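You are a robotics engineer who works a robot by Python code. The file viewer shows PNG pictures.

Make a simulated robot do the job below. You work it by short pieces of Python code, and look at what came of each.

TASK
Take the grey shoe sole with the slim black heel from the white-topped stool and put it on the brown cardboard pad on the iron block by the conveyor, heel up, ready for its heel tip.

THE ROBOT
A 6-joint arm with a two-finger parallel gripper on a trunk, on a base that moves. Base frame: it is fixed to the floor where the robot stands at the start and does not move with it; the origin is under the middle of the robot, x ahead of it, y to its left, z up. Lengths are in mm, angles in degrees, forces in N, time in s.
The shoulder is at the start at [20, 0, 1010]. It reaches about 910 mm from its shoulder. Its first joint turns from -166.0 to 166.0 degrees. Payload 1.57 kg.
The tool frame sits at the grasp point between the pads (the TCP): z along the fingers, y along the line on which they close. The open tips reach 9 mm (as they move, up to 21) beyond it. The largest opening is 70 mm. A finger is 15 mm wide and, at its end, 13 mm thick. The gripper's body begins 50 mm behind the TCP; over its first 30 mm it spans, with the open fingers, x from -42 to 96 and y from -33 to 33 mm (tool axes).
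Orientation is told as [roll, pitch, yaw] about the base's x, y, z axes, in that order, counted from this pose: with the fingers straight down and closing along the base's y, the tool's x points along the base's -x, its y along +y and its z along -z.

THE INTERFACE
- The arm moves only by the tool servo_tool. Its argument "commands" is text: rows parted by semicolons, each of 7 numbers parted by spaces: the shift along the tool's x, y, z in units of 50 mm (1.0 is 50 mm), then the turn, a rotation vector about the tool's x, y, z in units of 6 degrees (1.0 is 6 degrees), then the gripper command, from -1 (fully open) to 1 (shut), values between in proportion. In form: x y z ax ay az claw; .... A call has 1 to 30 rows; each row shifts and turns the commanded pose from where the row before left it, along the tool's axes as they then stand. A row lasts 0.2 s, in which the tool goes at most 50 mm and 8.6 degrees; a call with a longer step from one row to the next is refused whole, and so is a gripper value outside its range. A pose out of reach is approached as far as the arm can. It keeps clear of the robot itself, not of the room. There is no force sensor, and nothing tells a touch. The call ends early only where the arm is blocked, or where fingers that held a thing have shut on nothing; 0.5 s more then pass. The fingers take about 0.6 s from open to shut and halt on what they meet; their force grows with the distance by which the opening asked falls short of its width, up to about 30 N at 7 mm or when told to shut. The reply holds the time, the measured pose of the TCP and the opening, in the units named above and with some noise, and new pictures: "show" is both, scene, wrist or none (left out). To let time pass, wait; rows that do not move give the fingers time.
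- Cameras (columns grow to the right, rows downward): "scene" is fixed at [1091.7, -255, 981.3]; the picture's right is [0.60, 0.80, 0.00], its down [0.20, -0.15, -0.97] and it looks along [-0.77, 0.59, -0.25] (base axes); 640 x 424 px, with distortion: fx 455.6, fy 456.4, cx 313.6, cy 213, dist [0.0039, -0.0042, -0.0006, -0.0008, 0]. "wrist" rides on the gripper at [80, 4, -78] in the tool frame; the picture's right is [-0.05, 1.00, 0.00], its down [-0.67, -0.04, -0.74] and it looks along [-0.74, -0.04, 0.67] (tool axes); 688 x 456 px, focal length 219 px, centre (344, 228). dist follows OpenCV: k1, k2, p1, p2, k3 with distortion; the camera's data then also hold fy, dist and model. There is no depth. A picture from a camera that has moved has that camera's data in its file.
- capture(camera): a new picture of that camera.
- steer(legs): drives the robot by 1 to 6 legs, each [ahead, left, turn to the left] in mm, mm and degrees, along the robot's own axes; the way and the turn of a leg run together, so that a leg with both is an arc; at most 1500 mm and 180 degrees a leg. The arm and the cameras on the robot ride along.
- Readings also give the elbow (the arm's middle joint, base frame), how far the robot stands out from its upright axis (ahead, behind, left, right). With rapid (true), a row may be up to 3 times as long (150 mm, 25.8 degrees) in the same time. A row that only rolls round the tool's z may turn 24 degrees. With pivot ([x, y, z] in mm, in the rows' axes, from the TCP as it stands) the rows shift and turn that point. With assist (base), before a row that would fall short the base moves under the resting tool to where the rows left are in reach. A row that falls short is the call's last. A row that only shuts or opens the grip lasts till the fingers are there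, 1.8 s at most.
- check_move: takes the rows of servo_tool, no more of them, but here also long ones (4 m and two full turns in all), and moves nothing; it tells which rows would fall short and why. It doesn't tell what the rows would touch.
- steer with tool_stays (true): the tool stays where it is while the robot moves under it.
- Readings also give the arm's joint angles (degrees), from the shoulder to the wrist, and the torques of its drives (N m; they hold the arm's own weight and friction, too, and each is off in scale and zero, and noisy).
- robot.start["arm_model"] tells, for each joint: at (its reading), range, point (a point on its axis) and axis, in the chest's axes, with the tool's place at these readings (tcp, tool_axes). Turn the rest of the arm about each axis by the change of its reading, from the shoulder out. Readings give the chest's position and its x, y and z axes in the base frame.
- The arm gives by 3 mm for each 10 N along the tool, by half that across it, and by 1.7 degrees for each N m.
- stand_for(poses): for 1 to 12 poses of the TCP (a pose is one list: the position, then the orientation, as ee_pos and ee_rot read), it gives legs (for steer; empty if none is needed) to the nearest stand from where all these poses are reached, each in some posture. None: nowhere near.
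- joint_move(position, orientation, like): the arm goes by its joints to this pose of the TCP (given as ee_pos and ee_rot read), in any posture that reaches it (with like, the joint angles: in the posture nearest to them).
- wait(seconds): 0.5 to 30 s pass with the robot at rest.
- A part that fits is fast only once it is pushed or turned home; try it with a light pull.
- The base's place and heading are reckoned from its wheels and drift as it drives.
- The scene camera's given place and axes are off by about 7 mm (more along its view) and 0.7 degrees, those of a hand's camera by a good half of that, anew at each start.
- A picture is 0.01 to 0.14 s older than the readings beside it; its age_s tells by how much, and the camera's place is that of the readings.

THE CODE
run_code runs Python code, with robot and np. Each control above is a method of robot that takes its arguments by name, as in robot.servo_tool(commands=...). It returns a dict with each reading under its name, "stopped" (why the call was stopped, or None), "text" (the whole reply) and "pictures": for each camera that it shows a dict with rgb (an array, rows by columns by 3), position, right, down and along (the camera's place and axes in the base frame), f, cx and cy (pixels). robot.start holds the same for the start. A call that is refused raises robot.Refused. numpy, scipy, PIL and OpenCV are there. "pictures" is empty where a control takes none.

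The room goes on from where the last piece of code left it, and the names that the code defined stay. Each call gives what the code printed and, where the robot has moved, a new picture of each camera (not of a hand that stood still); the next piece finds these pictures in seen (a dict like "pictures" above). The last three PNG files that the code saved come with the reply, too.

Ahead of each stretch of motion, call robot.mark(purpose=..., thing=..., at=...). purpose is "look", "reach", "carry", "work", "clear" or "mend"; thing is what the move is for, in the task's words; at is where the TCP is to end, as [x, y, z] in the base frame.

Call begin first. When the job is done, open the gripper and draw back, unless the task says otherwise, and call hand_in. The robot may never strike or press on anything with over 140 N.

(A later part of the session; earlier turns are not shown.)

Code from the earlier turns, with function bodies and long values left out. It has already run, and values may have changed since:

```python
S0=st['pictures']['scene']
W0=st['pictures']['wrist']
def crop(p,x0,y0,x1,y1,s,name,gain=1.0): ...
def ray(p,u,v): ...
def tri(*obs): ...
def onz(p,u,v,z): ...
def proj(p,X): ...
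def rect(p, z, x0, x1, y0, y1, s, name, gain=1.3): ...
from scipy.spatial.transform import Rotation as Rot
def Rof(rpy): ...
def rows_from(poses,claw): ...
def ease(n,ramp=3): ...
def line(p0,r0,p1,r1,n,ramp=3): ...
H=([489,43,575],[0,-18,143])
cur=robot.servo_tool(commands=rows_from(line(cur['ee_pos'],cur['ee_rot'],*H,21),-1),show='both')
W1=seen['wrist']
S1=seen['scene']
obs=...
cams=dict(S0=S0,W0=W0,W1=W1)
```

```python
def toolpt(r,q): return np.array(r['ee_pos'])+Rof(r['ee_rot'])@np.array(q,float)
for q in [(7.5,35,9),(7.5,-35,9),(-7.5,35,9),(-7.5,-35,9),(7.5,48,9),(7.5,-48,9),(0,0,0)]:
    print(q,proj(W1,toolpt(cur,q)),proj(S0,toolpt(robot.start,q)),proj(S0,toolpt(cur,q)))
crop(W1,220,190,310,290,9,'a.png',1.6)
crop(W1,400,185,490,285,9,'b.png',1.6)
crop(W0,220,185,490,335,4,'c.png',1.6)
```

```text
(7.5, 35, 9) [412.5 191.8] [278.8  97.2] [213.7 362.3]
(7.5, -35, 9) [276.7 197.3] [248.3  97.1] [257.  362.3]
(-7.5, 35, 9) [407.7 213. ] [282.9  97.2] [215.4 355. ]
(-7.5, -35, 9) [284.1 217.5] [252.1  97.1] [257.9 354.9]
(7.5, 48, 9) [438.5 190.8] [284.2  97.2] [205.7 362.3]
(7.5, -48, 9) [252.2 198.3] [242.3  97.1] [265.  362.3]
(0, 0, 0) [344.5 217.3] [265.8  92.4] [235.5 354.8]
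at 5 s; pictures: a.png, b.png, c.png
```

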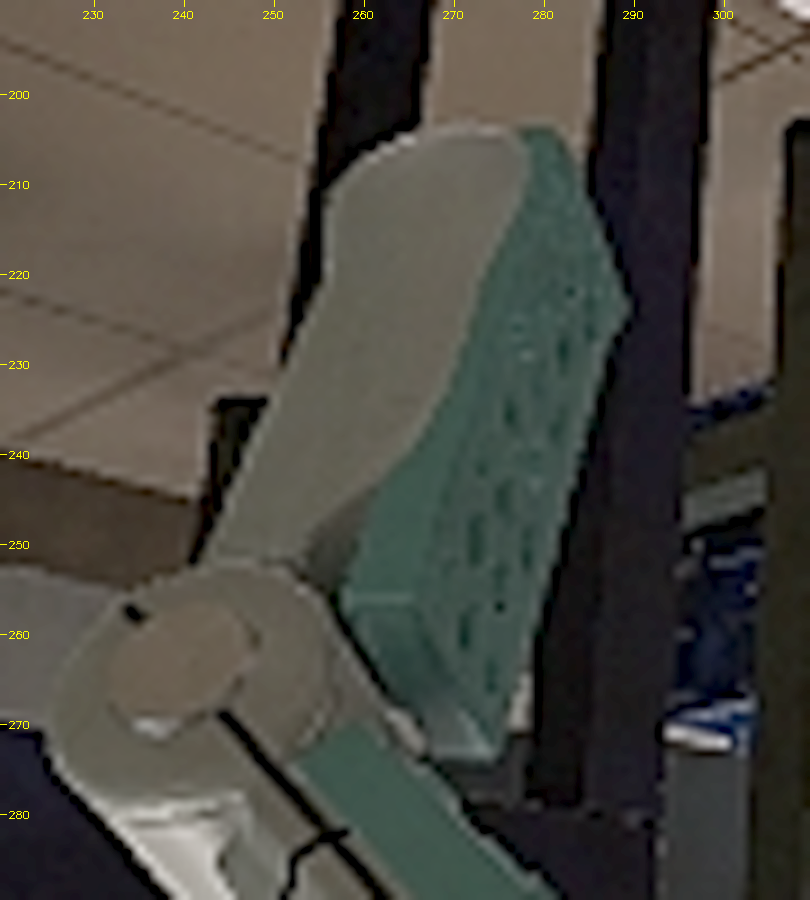

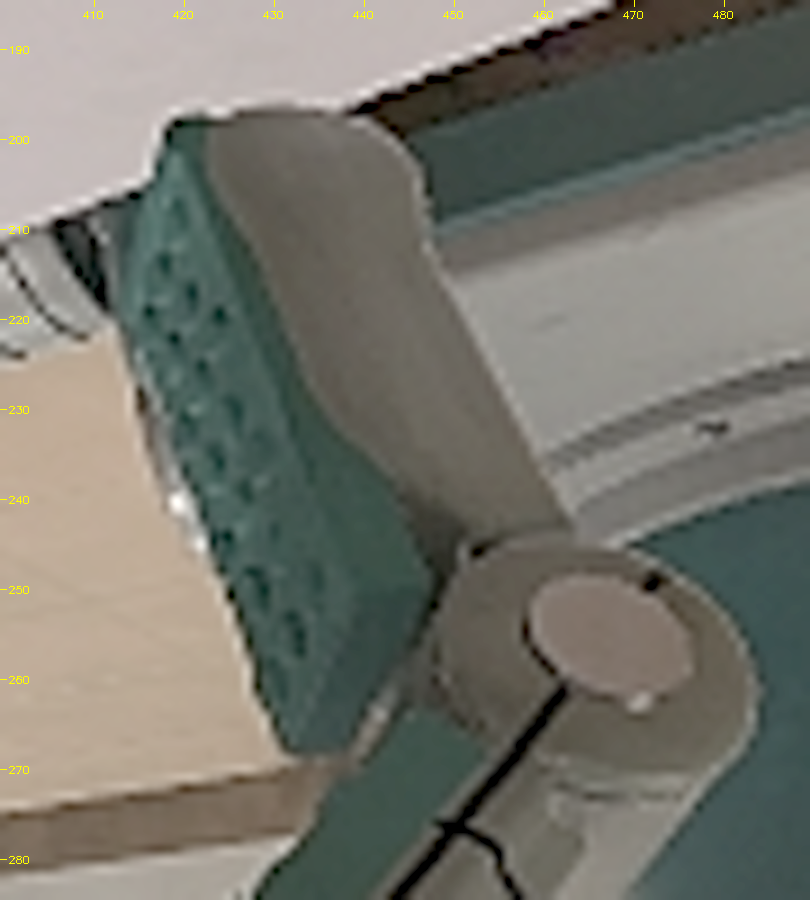

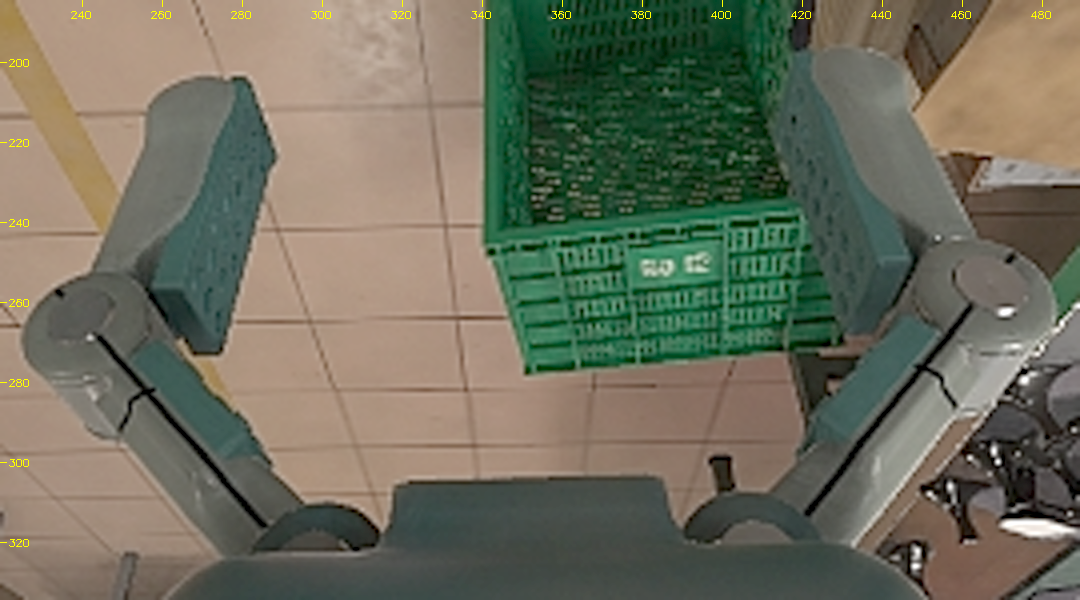

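```python
from scipy.optimize import least_squares
obs['pad a']['W1']=(174.3,421.5); obs['block']['W1']=(209,402)
known=[('W1',toolpt(cur,(7.3,35,9)),(418.2,198),1),('W1',toolpt(cur,(7.3,-35,9)),(281.5,203.8),1),
('W1',toolpt(cur,(-7.3,35,9)),(412.3,218.5),1),('W1',toolpt(cur,(-7.3,-35,9)),(289.7,223.3),1),
('S0',toolpt(robot.start,(7.5,35,9)),(281.2,102.2),.6),('S0',toolpt(robot.start,(-7.5,-35,9)),(253.9,102.2),.6),
('S0',toolpt(cur,(7.5,-35,9)),(257.8,365.6),.6)]
def fix(p,x,wrist):
    q=dict(p);M=np.array([p['right'],p['down'],p['along']],float).T
    c=x[6:12] if wrist else x[:6]
    q['position']=np.array(p['position'])+M@c[:3]
    M=M@Rot.from_rotvec(c[3:],degrees=True).as_matrix()
    q['right'],q['down'],q['along']=M.T
    return q
def BA(flat=()):
    names=list(obs);wn=[c for c in cams if c[0]=='W']
    X0=np.array([tri(*[(cams[c],*uv) for c,uv in obs[k].items()])[0] for k in names])
    n0=12+6*len(wn)
    def build(x):
        C={c:fix(p,x,c[0]=='W') for c,p in cams.items()}
        for i,c in enumerate(wn): C[c]=fix(C[c],x[12+6*i:18+6*i],False)
        return C
    def res(x):
        C=build(x);X=x[n0:].reshape(-1,3)
        r=[x[:12]/np.array([5,5,8,.5,.5,.5,2.5,2.5,4,.3,.3,.3]),x[12:n0]/np.tile([.6,.6,.6,.12,.12,.12],len(wn))]
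        for i,k in enumerate(names):
            for c,uv in obs[k].items(): r.append((proj(C[c],X[i])-uv)/.5)
        for c,P,uv,s in known: r.append((proj(C[c],P)-uv)/s)
        for g in flat:
            z=np.array([X[names.index(k),2] for k in g]);r.append((z-z.mean())/.7)
        return np.concatenate(r)
    s=least_squares(res,np.r_[np.zeros(n0),X0.ravel()],loss='soft_l1')
    sd=np.sqrt(np.diag(np.linalg.inv(s.jac.T@s.jac)))
    print('cost',s.cost,np.round(s.x[:12],2).tolist())
    X=dict(zip(names,s.x[n0:].reshape(-1,3)))
    for i,k in enumerate(names): print(k,X[k],sd[n0+3*i:n0+3*i+3])
    return s.x[:12],build(s.x),X
FL=[['cornerL','cornerR','ch1','ch2','spot1','spot2'],['pad a','pad b','pad c']]
xc,C,X=BA(FL)
for c,P,uv,s in known: print(c,proj(C[c],P)-uv)
```

```text
cost 11.85297265392973 [-0.86, -1.56, -3.89, 0.42, -0.1, -0.34, -2.38, -3.14, -1.3, -0.1, -0.15, 0.18]
cornerL [303.2 149.1 478.8] [1.1 1.  1. ]
cornerR [ 321.1 -112.2  478.7] [1.3 1.  0.9]
ch1 [518.3 153.5 478.8] [0.8 1.1 0.9]
ch2 [562.5 112.7 478.6] [0.7 0.9 0.9]
screw [517.7 107.4 479.3] [0.8 1.1 1.3]
screw2 [384.1 -69.  479.1] [1.3 0.7 1. ]
screw3 [368.7 110.7 478.8] [1.1 1.  1.1]
spot1 [407.9  36.1 478.8] [1.1 0.7 1. ]
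spot2 [474.7  99.3 478.9] [0.9 0.9 1. ]
heeltop [409.   98.9 527.3] [1.1 0.9 0.9]
text [454.9  62.4 488.9] [1.1 0.8 1.2]
num [467.8  52.4 495.3] [1.1 0.8 1.3]
heelL [414.3  67.4 481.6] [1.2 0.8 1.2]
heelR [439.4 102.5 481.1] [1.1 1.1 1.3]
pad a [415.3 444.1 751.8] [1.3 1.1 1. ]
pad b [451.3 636.1 751.4] [2.2 2.  1.2]
pad c [604.7 595.3 751.6] [1.9 1.8 1.2]
block [353.7 481.7 747.9] [1.4 1.3 1.1]
block2 [355.5 585.8 748.5] [1.6 1.9 1.5]
W1 [-1.   0.2]
W1 [1.3 0.2]
W1 [-0.1 -0.5]
W1 [-0.2 -0.4]
S0 [-0.3 -0.4]
S0 [ 0.5 -0.6]
S0 [-0.3  0.2]
at 5 s; pictures: none, as the robot has not moved
```

```python
a=np.radians(143);u=np.array([np.cos(a),np.sin(a),0]);v=np.array([-u[1],u[0],0]);T=X['text']
# height profile along s (towards heel +)
ss=[-135,-100,-70,-50,-30,-16,0,20,36,80];zz=[482,494,501,502.5,499.5,495.3,488.9,483.5,481.3,480]
def onsole(p,uu,vv):
    z=490
    for _ in range(30):
        P=onz(p,uu,vv,z);z=.5*z+.5*np.interp((P-T)@u,ss,zz)
    return P
g=W1['rgb'].astype(float).mean(2)
for row in [20,60,100,120,130,135,140,143,146,149,152,156,160,165,170,180]:
    l=g[row];mid=354
    th=115
    i=mid
    while l[i]<th:i-=1
    L=i+(l[i]-th)/(l[i]-l[i+1])
    i=mid
    while l[i]<th:i+=1
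    Rr=i-(l[i]-th)/(l[i]-l[i-1])
    A,B=onsole(C['W1'],L,row),onsole(C['W1'],Rr,row)
    print(row,round(L,1),round(Rr,1),np.array([(A-T)@u,(A-T)@v,(B-T)@u,(B-T)@v,(B-A)@v,((A+B)/2-T)@v]))
for k,uv in {'back':(298.8,89.9),'toe1':(261,156),'toe2':(272,162.3)}.items():
    P=onz(C['W0'],*uv,481);print(k,P,(P-T)@u,(P-T)@v)
print((X['heeltop']-T)@u,(X['heeltop']-T)@v)
rect(C['W0'],481,350,600,-60,160,4,'a.png')
rect(C['W0'],751.5,320,680,380,740,2.5,'b.png')
rect(C['S0'],751.5,320,680,380,740,2.5,'c.png')
print(onz(C['S0'],426.5,228,751.5))
```

```text
20 294.2 432.5 [-88.8 -26.6 -85.4  36.6  63.1   5. ]
60 296.3 417.3 [-74.3 -29.  -70.9  32.8  61.9   1.9]
100 302.9 402.6 [-54.1 -30.  -50.4  29.1  59.1  -0.5]
120 311.6 389.3 [-39.  -27.8 -35.   23.6  51.3  -2.1]
130 318.7 381.6 [-29.2 -24.7 -25.   19.7  44.4  -2.5]
135 322.7 378.4 [-22.8 -22.8 -18.8  18.2  40.9  -2.3]
140 326.7 376.0 [-15.9 -20.7 -11.4  17.2  37.9  -1.8]
143 328.3 376.8 [-10.7 -20.1  -6.1  18.5  38.6  -0.8]
146 329.7 377.1 [ -5.3 -19.7  -0.5  19.4  39.   -0.1]
149 330.5 377.1 [  0.4 -19.6   4.4  19.9  39.5   0.1]
152 331.1 376.1 [  5.4 -19.6   9.4  19.6  39.2   0. ]
156 330.5 375.8 [ 12.3 -20.9  16.6  20.1  41.   -0.4]
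160 330.3 375.9 [ 19.8 -21.9  23.6  20.8  42.7  -0.5]
165 330.4 375.7 [ 28.2 -22.7  32.2  21.5  44.2  -0.6]
170 330.5 374.7 [ 37.1 -23.6  40.6  21.2  44.7  -1.2]
180 332.2 373.6 [ 54.5 -23.7  58.3  21.3  45.   -1.2]
back [381.5 114.5 481. ] 89.95761384262393 2.5692192486323426
toe1 [544.1 -32.1 481. ] -128.09661086183675 21.801621292593754
toe2 [566.4  -6.1 481. ] -130.2772426178395 -12.345818436423073
58.63569404472375 -1.5195573635123574
[560.  413.9 751.5]
at 5 s; pictures: a.png, b.png, c.png
```

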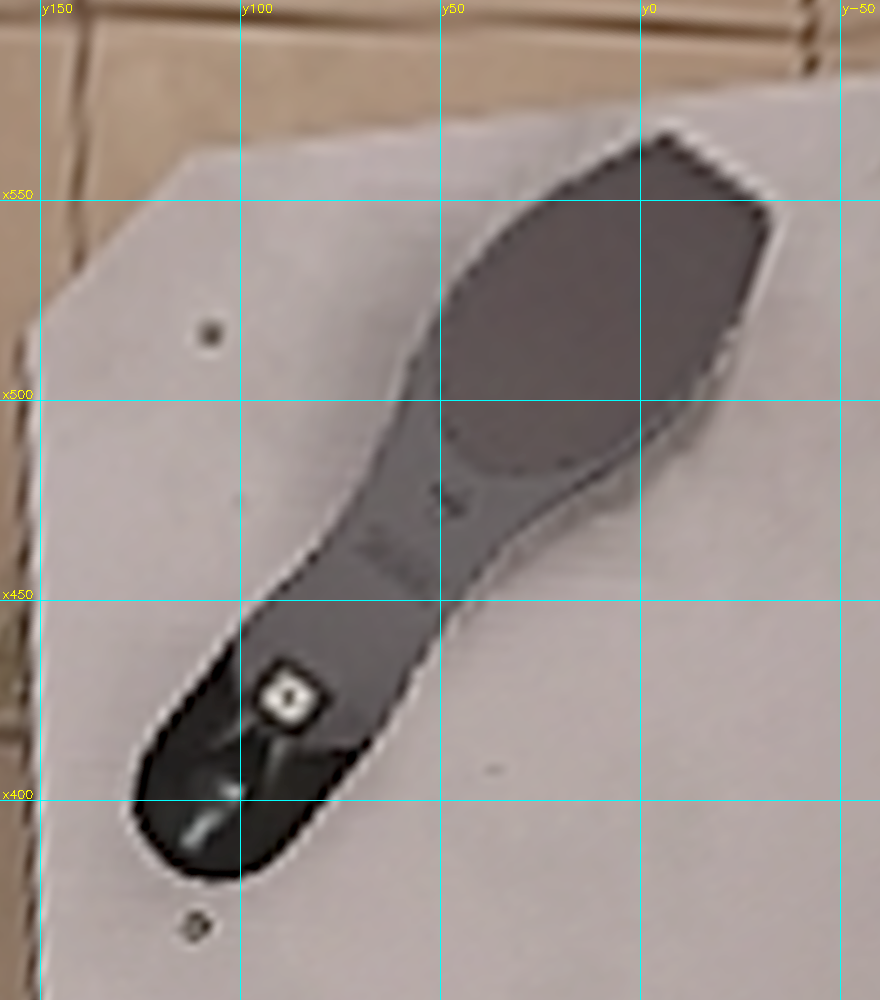

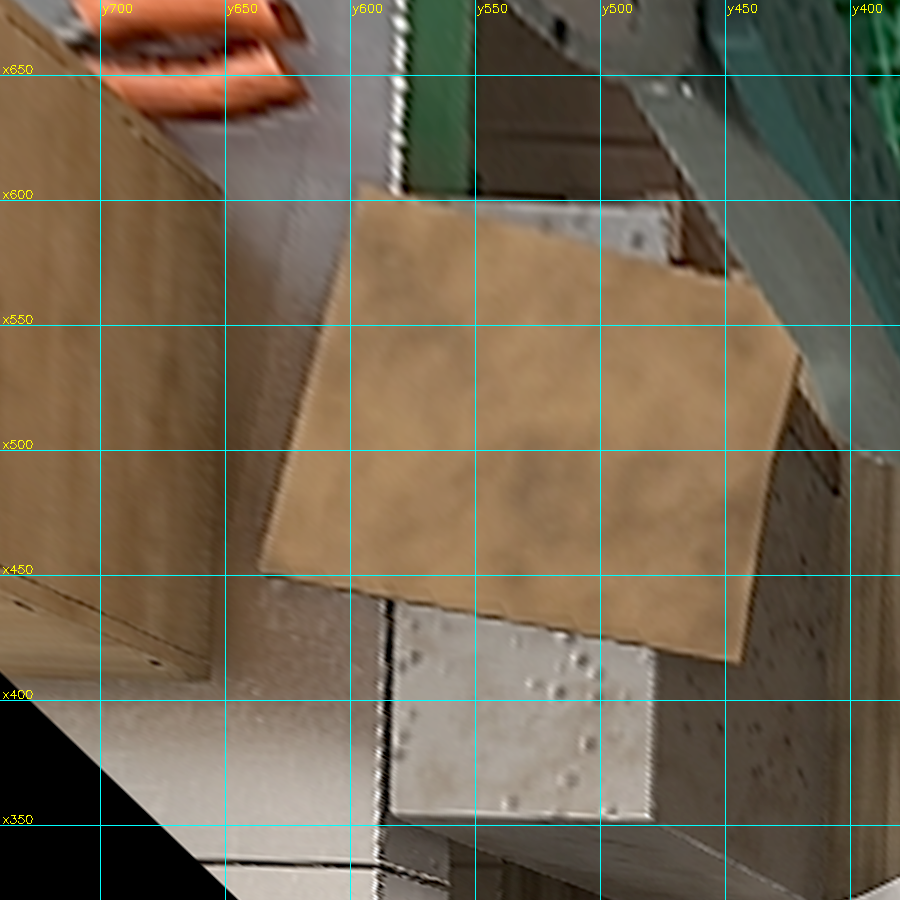

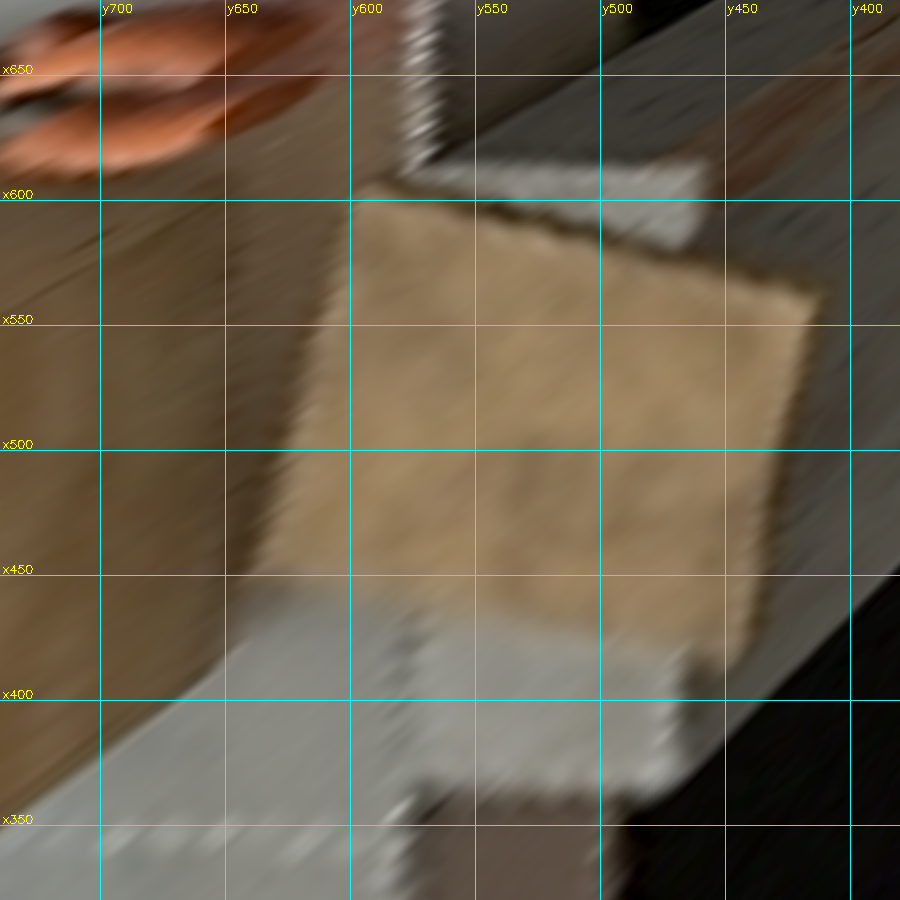

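```python
G=([463.8,56.6,501.3],[0,-18,143])
robot.mark(purpose='reach',thing='grey shoe sole with the slim black heel',at=G[0])
cur1=cur
cur=robot.servo_tool(commands=rows_from(line(cur['ee_pos'],cur['ee_rot'],*G,6,2),-1),show='both')
print(cur['text'])
W2=cur['pictures']['wrist'];cur2=cur
crop(W2,240,150,470,330,4,'a.png',1.4)
```

```text
t: 6.9
ee_pos: [465.5, 58.0, 502.0]
ee_rot: [-0.3, -18.1, 142.8]
finger_gap: 70.0
joint angles: [-2.4, 82.1, 0.0, 83.3, 23.3, 30.6, -162.1]
joint torques: [-0.58, -25.25, 0.05, -2.7, 0.16, 0.27, -0.06]
elbow: [383.2, 17.9, 1021.2]
joints allow a turn about the tool's z of: [330.0, -10.0]
robot x, y, heading: [1.3, 0.4, -0.1]
stands out: [571.0, 325.0, 329.0, 285.0]
chest position: [1.7, 2.2, 1009.2]
chest axes: [[1.0, 0.0, -0.0017], [0.0, 1.0, -0.0009], [0.0017, 0.0009, 1.0]]
at 7 s; pictures: scene, wrist, a.png
```

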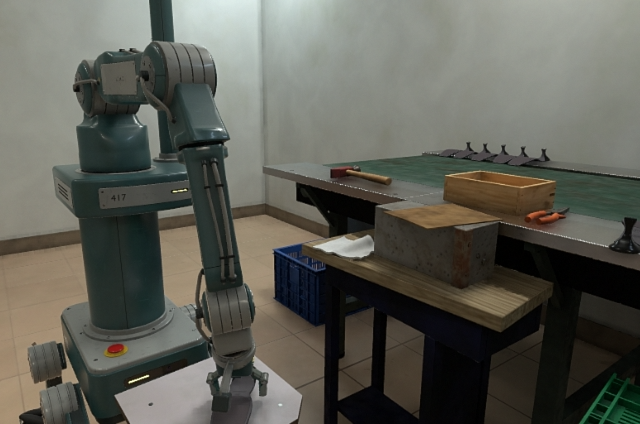

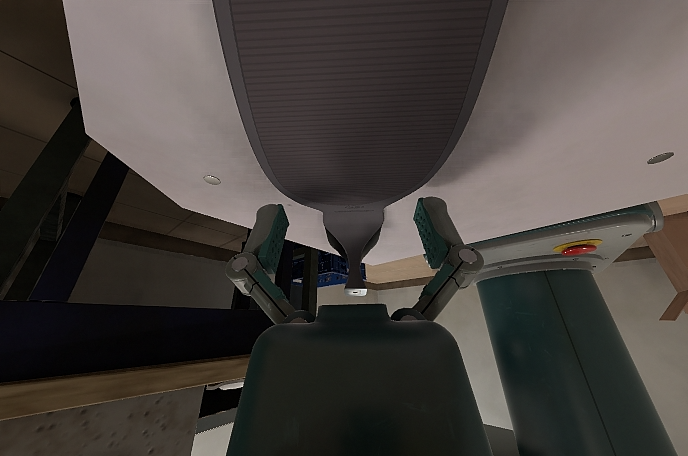

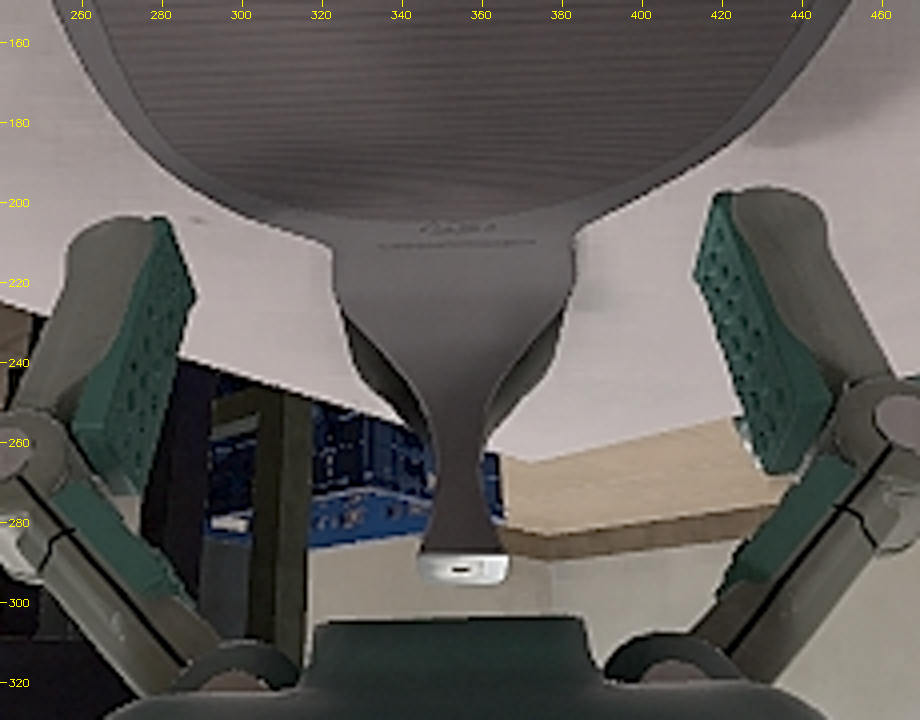

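```python
cams['W2']=W2
for k,uv in {'cornerL':(373,265),'text':(353.8,210.3),'num':(354,206.3),'heeltop':(354.7,291.7),'spot2':(289,204.3),'screw':(211.5,179.7),'screw2':(660,157.6),'ch2':(85.5,132.5),'ch1':(181.5,207)}.items():
    print(k,proj(fix(W2,xc,True),X[k])-uv); obs[k]['W2']=uv
xc,C,X=BA(FL)
T=X['text'];d=np.array(cur['ee_pos'])-T;print(d@u,d@v,d[2])
```

```text
cornerL [-1.   1.1]
text [-1.1  2.3]
num [-1.   2.4]
heeltop [-0.8  1.3]
spot2 [-0.8  1.7]
screw [-0.2  1.8]
screw2 [-2.   3.3]
ch2 [0.5 2.5]
ch1 [0.2 1.4]
cost 13.635955288926677 [-0.94, -1.97, -4.36, 0.4, -0.09, -0.33, -2.59, -2.68, -1.35, -0.1, -0.16, 0.23]
cornerL [303.1 148.7 478.7] [1.  0.9 0.9]
cornerR [ 321.1 -112.4  478.7] [1.3 0.9 0.8]
ch1 [518.6 153.3 478.9] [0.7 1.  0.9]
ch2 [562.7 112.6 478.7] [0.6 0.9 0.8]
screw [517.9 107.2 479.5] [0.7 1.  1. ]
screw2 [383.9 -69.2 478.9] [1.2 0.7 0.9]
screw3 [368.7 110.6 478.8] [1.1 0.9 1.1]
spot1 [407.9  36.  478.8] [1.1 0.7 0.9]
spot2 [474.7  99.2 478.9] [0.8 0.9 0.9]
heeltop [409.1  98.8 527.3] [1.  0.8 0.7]
text [454.8  62.4 488.6] [1.  0.8 1. ]
num [467.8  52.3 495.1] [1.  0.7 1. ]
heelL [414.4  67.3 481.6] [1.1 0.8 1.2]
heelR [439.5 102.4 481.1] [1.1 1.1 1.3]
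pad a [415.5 444.  751.8] [1.3 1.  1. ]
pad b [451.6 636.2 751.4] [2.1 1.9 1.2]
pad c [605.1 595.3 751.6] [1.8 1.7 1.2]
block [353.9 481.7 747.8] [1.4 1.2 1.2]
block2 [355.8 585.9 748.6] [1.6 1.8 1.5]
-11.157123813746942 -2.9550318219198712 13.426014691131627
at 7 s; pictures: none, as the robot has not moved
```

```python
cur=robot.servo_tool(commands='0 0.036 0.016 0 0 0 -0.5; 0 0 0 0 0 0 -0.2; 0 0 0 0 0 0 0.1; 0 0 0 0 0 0 1',show='both')
print(cur['text'])
W3=cur['pictures']['wrist'];cur3=cur
crop(W3,240,150,470,330,4,'a.png',1.4)
```

```text
t: 8.1
ee_pos: [464.4, 56.3, 502.1]
ee_rot: [0.0, -18.0, 142.7]
finger_gap: 41.6
joint angles: [-2.2, 82.1, 0.0, 83.4, 23.1, 30.5, -162.2]
joint torques: [0.45, -24.87, 0.29, -3.01, -0.14, 0.09, 0.02]
elbow: [385.6, 14.2, 1021.6]
joints allow a turn about the tool's z of: [330.0, -10.0]
robot x, y, heading: [1.3, 0.4, -0.1]
stands out: [570.0, 325.0, 329.0, 285.0]
chest position: [1.6, 2.2, 1009.2]
chest axes: [[1.0, 0.0, -0.0016], [0.0, 1.0, -0.0009], [0.0016, 0.0009, 1.0]]
at 8 s; pictures: scene, wrist, a.png
```

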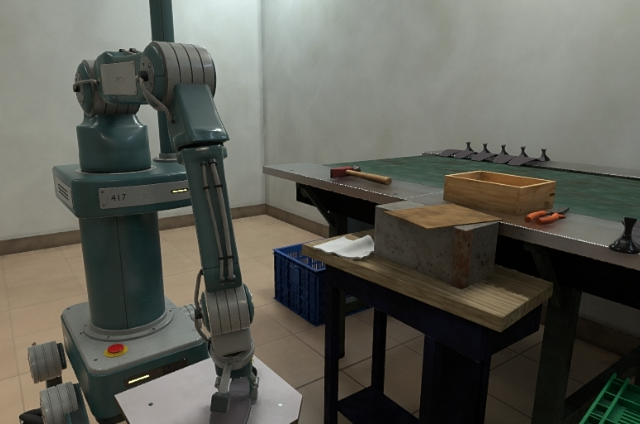

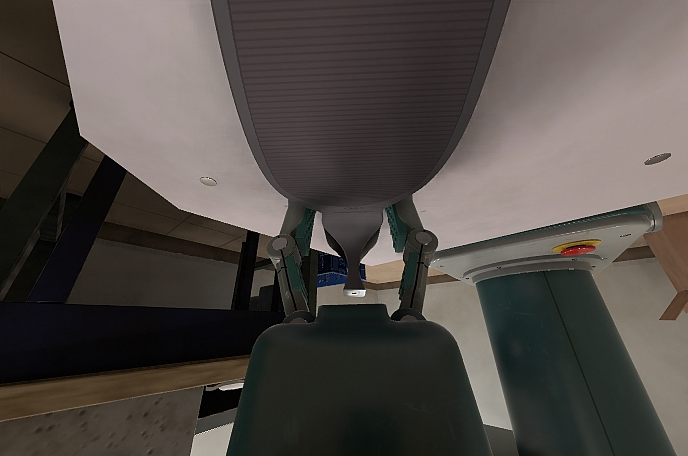

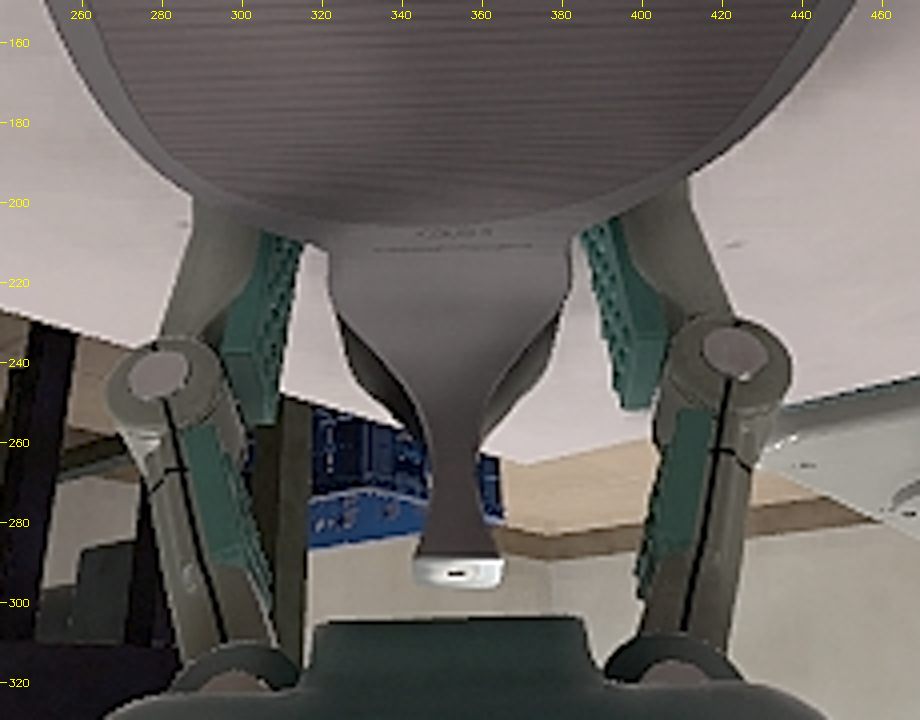

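```python
robot.mark(purpose='carry',thing='grey shoe sole with the slim black heel',at=[521,528,775])
p=np.array(cur['ee_pos'])
cur=robot.servo_tool(commands=rows_from(line(p,cur['ee_rot'],p+[0,0,50],cur['ee_rot'],4,2),1),show='both')
print(cur['text'])
W4=cur['pictures']['wrist'];cur4=cur
crop(W4,240,150,470,330,4,'a.png',1.4)
crop(cur['pictures']['scene'],170,330,310,424,7,'b.png',1.4)
```

```text
t: 9.3
ee_pos: [465.1, 56.2, 550.4]
ee_rot: [0.0, -18.0, 142.7]
finger_gap: 41.6
joint angles: [-2.3, 74.5, 0.0, 90.1, 22.5, 31.3, -161.4]
joint torques: [-0.9, -26.18, -0.07, -3.19, -0.02, 0.44, 0.07]
elbow: [377.6, 15.5, 1069.0]
joints allow a turn about the tool's z of: [330.0, -10.0]
robot x, y, heading: [1.3, 0.4, -0.1]
stands out: [571.0, 325.0, 329.0, 285.0]
chest position: [1.7, 2.2, 1009.2]
chest axes: [[1.0, 0.0, -0.0017], [0.0, 1.0, -0.0009], [0.0017, 0.0009, 1.0]]
at 9 s; pictures: scene, wrist, a.png, b.png
```

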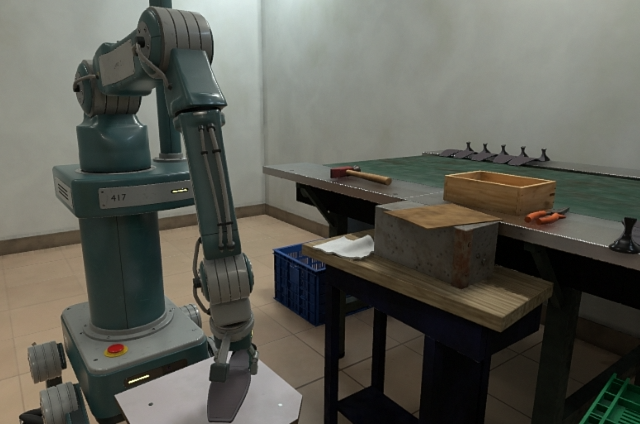

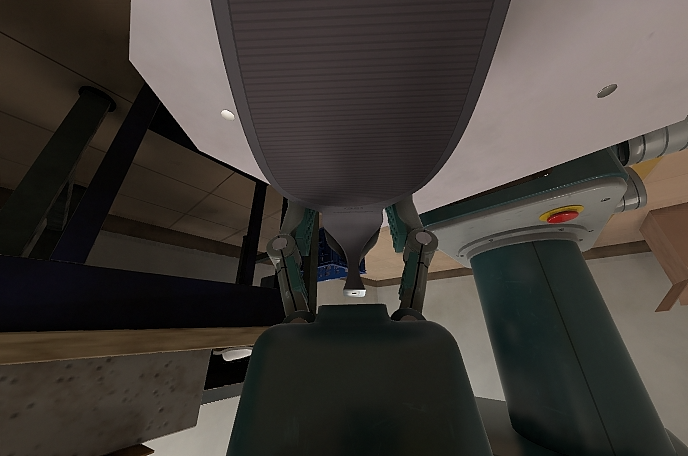

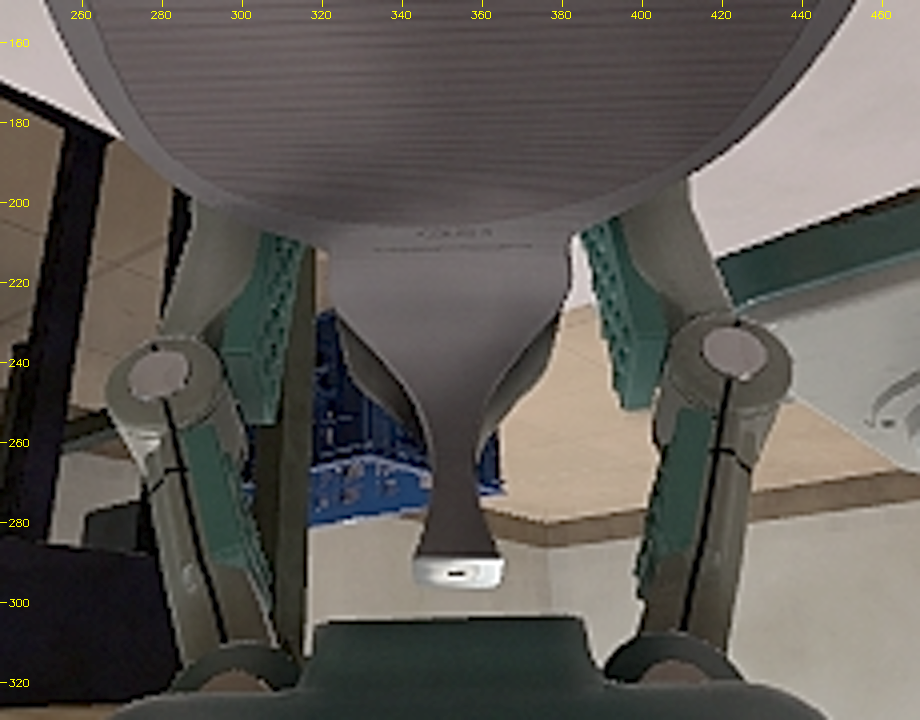

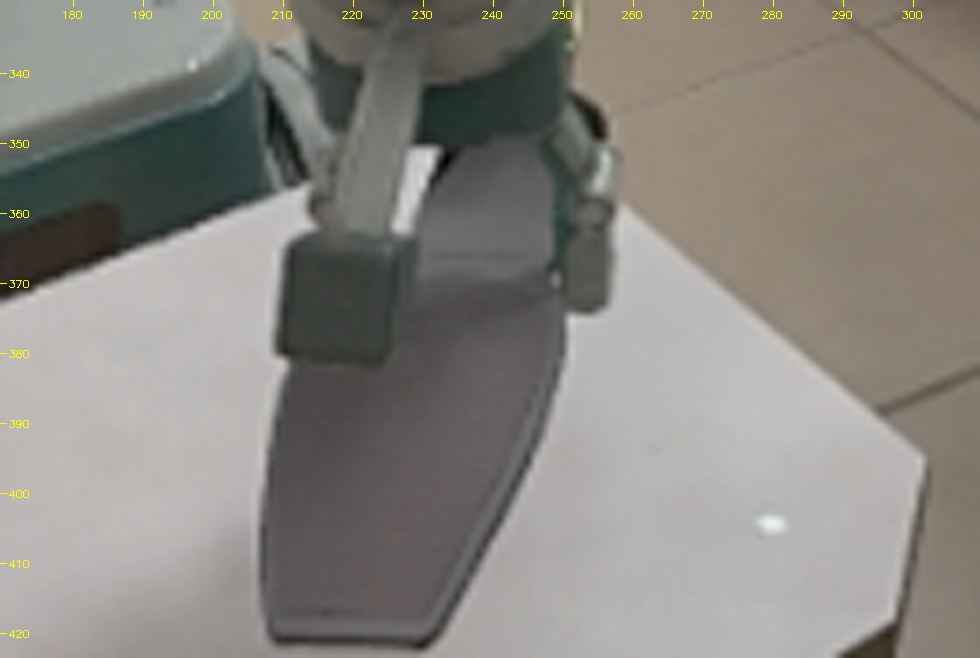

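```python
from math import comb
def bez(Pts,n,r0,r1,ramp=4):
    Pts=np.array(Pts,float);m=len(Pts)-1;t=np.linspace(0,1,400)[:,None]
    B=sum(comb(m,i)*t**i*(1-t)**(m-i)*Pts[i] for i in range(m+1))
    L=np.r_[0,np.cumsum(np.linalg.norm(np.diff(B,axis=0),axis=1))];L/=L[-1]
    r0,r1=np.array(r0,float),np.array(r1,float)
    return [(np.array([np.interp(s,L,B[:,k]) for k in range(3)]),r0+(r1-r0)*s) for s in ease(n,ramp)]
PL=([515.9,522.2,774.9],[0,-18,40.5])
P=bez([cur['ee_pos'],[465,65,800],[480,250,890],[510,490,880],[515.9,522.2,805]],22,cur['ee_rot'],PL[1])
for p,r in P: print(p,r,'heel end y',round(p[1]+105*np.sin(np.radians(r[2]))),'underside z',round(p[2]-24))
cmd=rows_from(P,1)
print(robot.check_move(commands=cmd)['text'])
```

```text
[465.1  56.2 550.4] [  0.  -18.  142.7] heel end y 120 underside z 526
[465.1  56.5 557.7] [  0.  -18.  141.6] heel end y 122 underside z 534
[465.1  57.5 572.3] [  0.  -18.  139.3] heel end y 126 underside z 548
[465.3  60.  594.1] [  0.  -18.  135.9] heel end y 133 underside z 570
[465.6  65.2 622.9] [  0.  -18.  131.3] heel end y 144 underside z 599
[466.4  75.2 658. ] [  0.  -18.  125.7] heel end y 161 underside z 634
[467.5  89.3 691.7] [  0. -18. 120.] heel end y 180 underside z 668
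[469.1 107.7 723.3] [  0.  -18.  114.3] heel end y 203 underside z 699
[471.2 130.1 752.1] [  0.  -18.  108.6] heel end y 230 underside z 728
[473.6 156.2 777.6] [  0. -18. 103.] heel end y 259 underside z 754
[476.5 185.3 799.4] [  0.  -18.   97.3] heel end y 289 underside z 775
[479.6 216.9 817.6] [  0.  -18.   91.6] heel end y 322 underside z 794
[483.1 250.3 832.1] [  0.  -18.   85.9] heel end y 355 underside z 808
[486.8 284.9 843.2] [  0.  -18.   80.2] heel end y 388 underside z 819
[490.7 320.4 850.9] [  0.  -18.   74.6] heel end y 422 underside z 827
[494.8 356.5 855.2] [  0.  -18.   68.9] heel end y 454 underside z 831
[499.  392.8 856.1] [  0.  -18.   63.2] heel end y 487 underside z 832
[503.4 429.  853.2] [  0.  -18.   57.5] heel end y 518 underside z 829
[507.8 464.5 845.6] [  0.  -18.   51.9] heel end y 547 underside z 822
[511.4 491.4 834.7] [  0.  -18.   47.3] heel end y 569 underside z 811
[513.9 509.3 822.4] [  0.  -18.   43.9] heel end y 582 underside z 798
[515.3 518.8 811.4] [  0.  -18.   41.6] heel end y 589 underside z 787
[515.9 522.2 805. ] [  0.  -18.   40.5] heel end y 590 underside z 781
every row is in reach
at 9 s; pictures: scene, wrist
```

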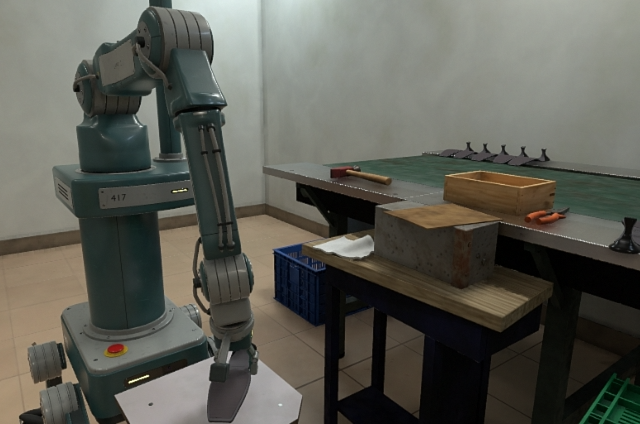

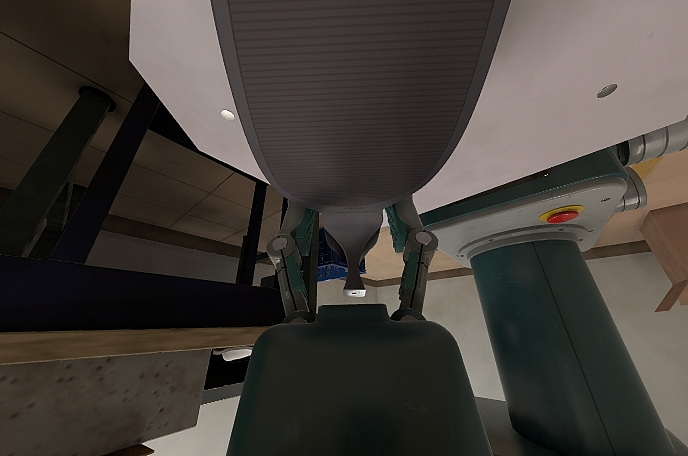

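```python
robot.mark(purpose='carry',thing='grey shoe sole with the slim black heel',at=PL[0])
cur=robot.servo_tool(commands=cmd,show='both')
print(cur['text'])
W5=cur['pictures']['wrist'];cur5=cur;S5=cur['pictures']['scene']
crop(W5,240,150,470,330,4,'a.png',1.4)
crop(S5,370,130,520,240,7,'b.png',1.4)
rect(fix(W5,xc,True),751.5,320,680,380,740,2.5,'c.png')
```

```text
t: 14.0
ee_pos: [511.1, 520.1, 806.0]
ee_rot: [0.0, -18.0, 40.6]
finger_gap: 41.6
joint angles: [-47.0, 60.6, 0.0, 62.6, -3.0, 38.7, 8.5]
joint torques: [-0.37, -29.66, -0.01, -8.77, 0.07, -0.27, -0.03]
elbow: [248.8, 243.6, 1155.9]
joints allow a turn about the tool's z of: [160.0, -180.0]
robot x, y, heading: [1.3, 0.4, -0.1]
stands out: [543.0, 326.0, 554.0, 285.0]
chest position: [1.3, 3.1, 1008.9]
chest axes: [[1.0, 0.0, -0.0014], [0.0, 1.0, -0.0029], [0.0014, 0.0029, 1.0]]
at 14 s; pictures: scene, wrist, a.png, b.png, c.png
```

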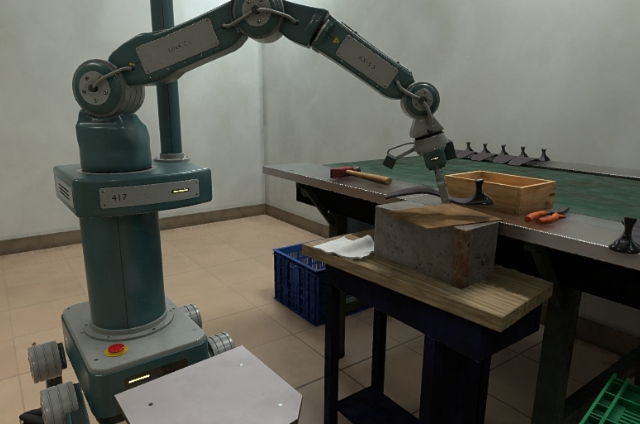

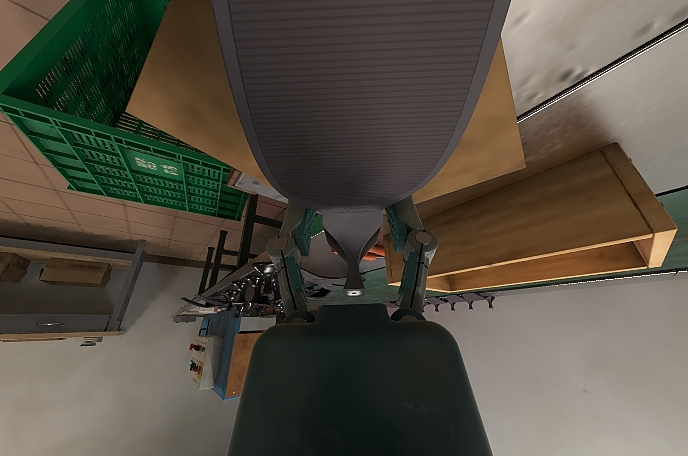

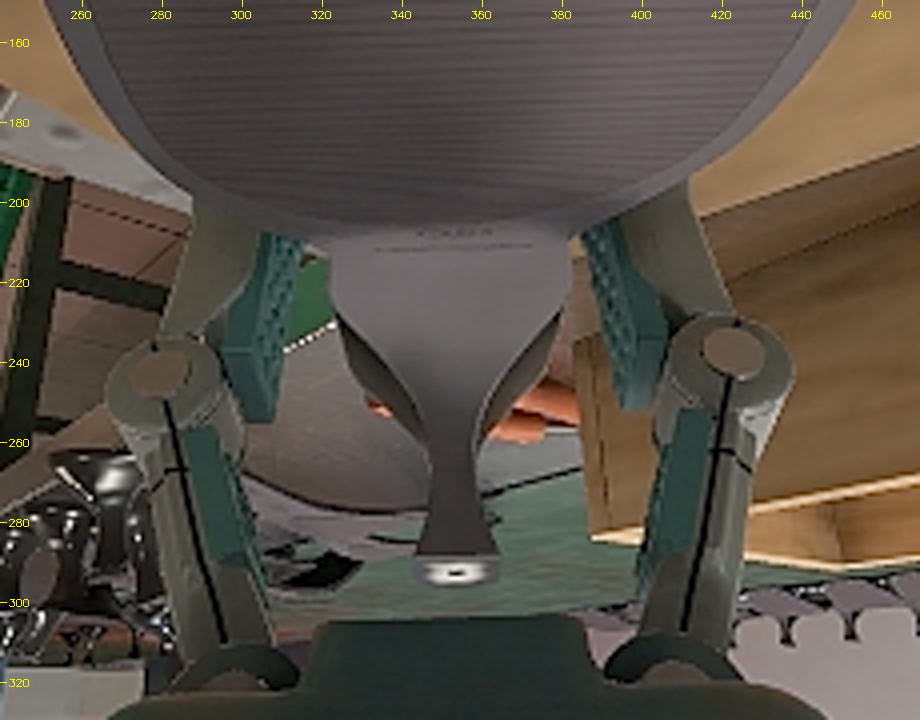

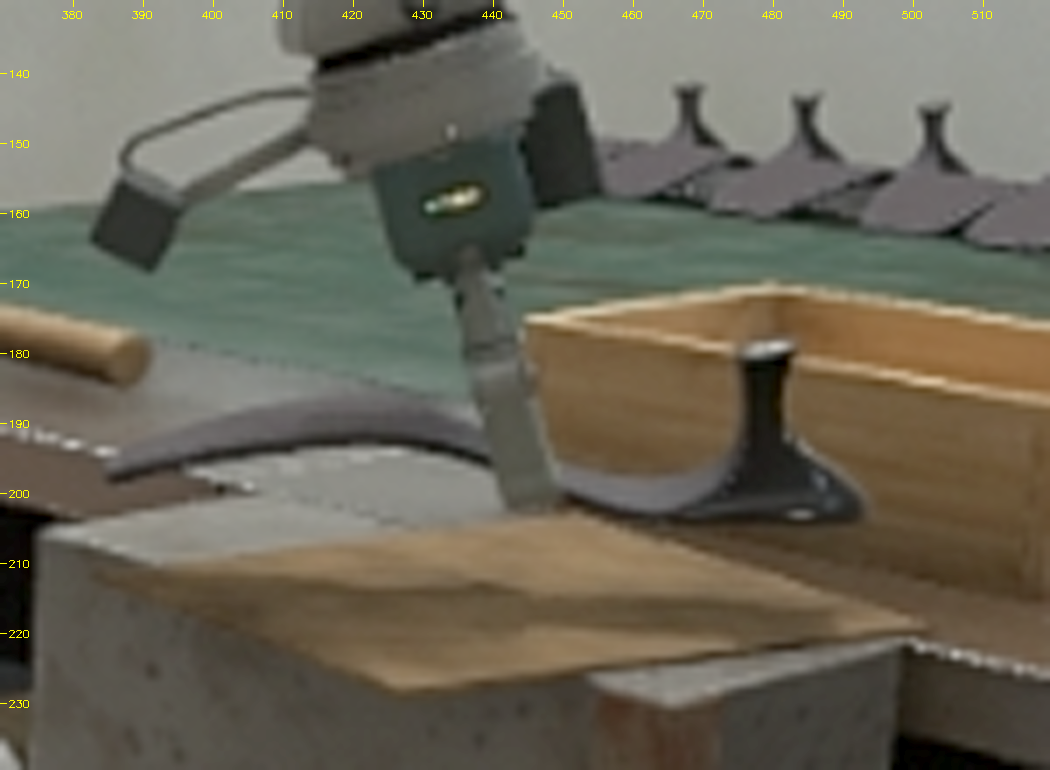

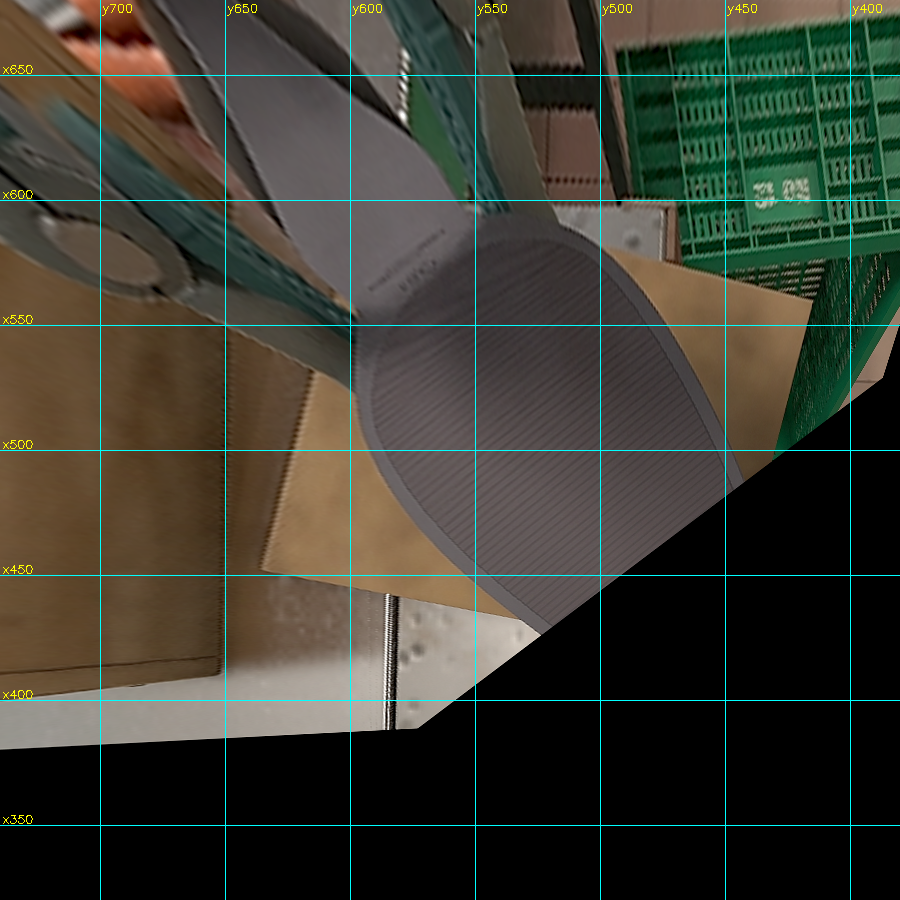

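```python
PL=([516.5,523,774.3],[0,-18,40.5])
robot.mark(purpose='carry',thing='grey shoe sole with the slim black heel',at=PL[0])
p0=np.array(cur['ee_pos']);p1=np.array(PL[0]);r=cur['ee_rot']
P=[(p0+(p1-p0)*np.array([a,a,b]),r) for a,b in [(0,0),(.3,.15),(.7,.42),(.95,.68),(1,.85),(1,.95),(1,1)]]
cur=robot.servo_tool(commands=rows_from(P,1),show='both')
print(cur['text'])
W6=cur['pictures']['wrist'];cur6=cur;S6=cur['pictures']['scene']
crop(W6,240,150,470,330,4,'a.png',1.4)
crop(S6,370,140,520,250,7,'b.png',1.4)
```

```text
t: 16.2
ee_pos: [517.9, 522.7, 776.9]
ee_rot: [0.1, -18.1, 40.6]
finger_gap: 41.6
joint angles: [-46.8, 64.7, 0.0, 59.5, -2.9, 37.6, 8.2]
joint torques: [-0.14, -30.85, 0.16, -8.29, -0.02, -0.25, -0.06]
elbow: [254.4, 251.5, 1130.7]
joints allow a turn about the tool's z of: [160.0, -180.0]
robot x, y, heading: [1.3, 0.4, -0.1]
stands out: [550.0, 326.0, 557.0, 285.0]
chest position: [1.3, 3.1, 1008.9]
chest axes: [[1.0, 0.0, -0.0014], [0.0, 1.0, -0.0029], [0.0014, 0.0029, 1.0]]
at 16 s; pictures: scene, wrist, a.png, b.png
```

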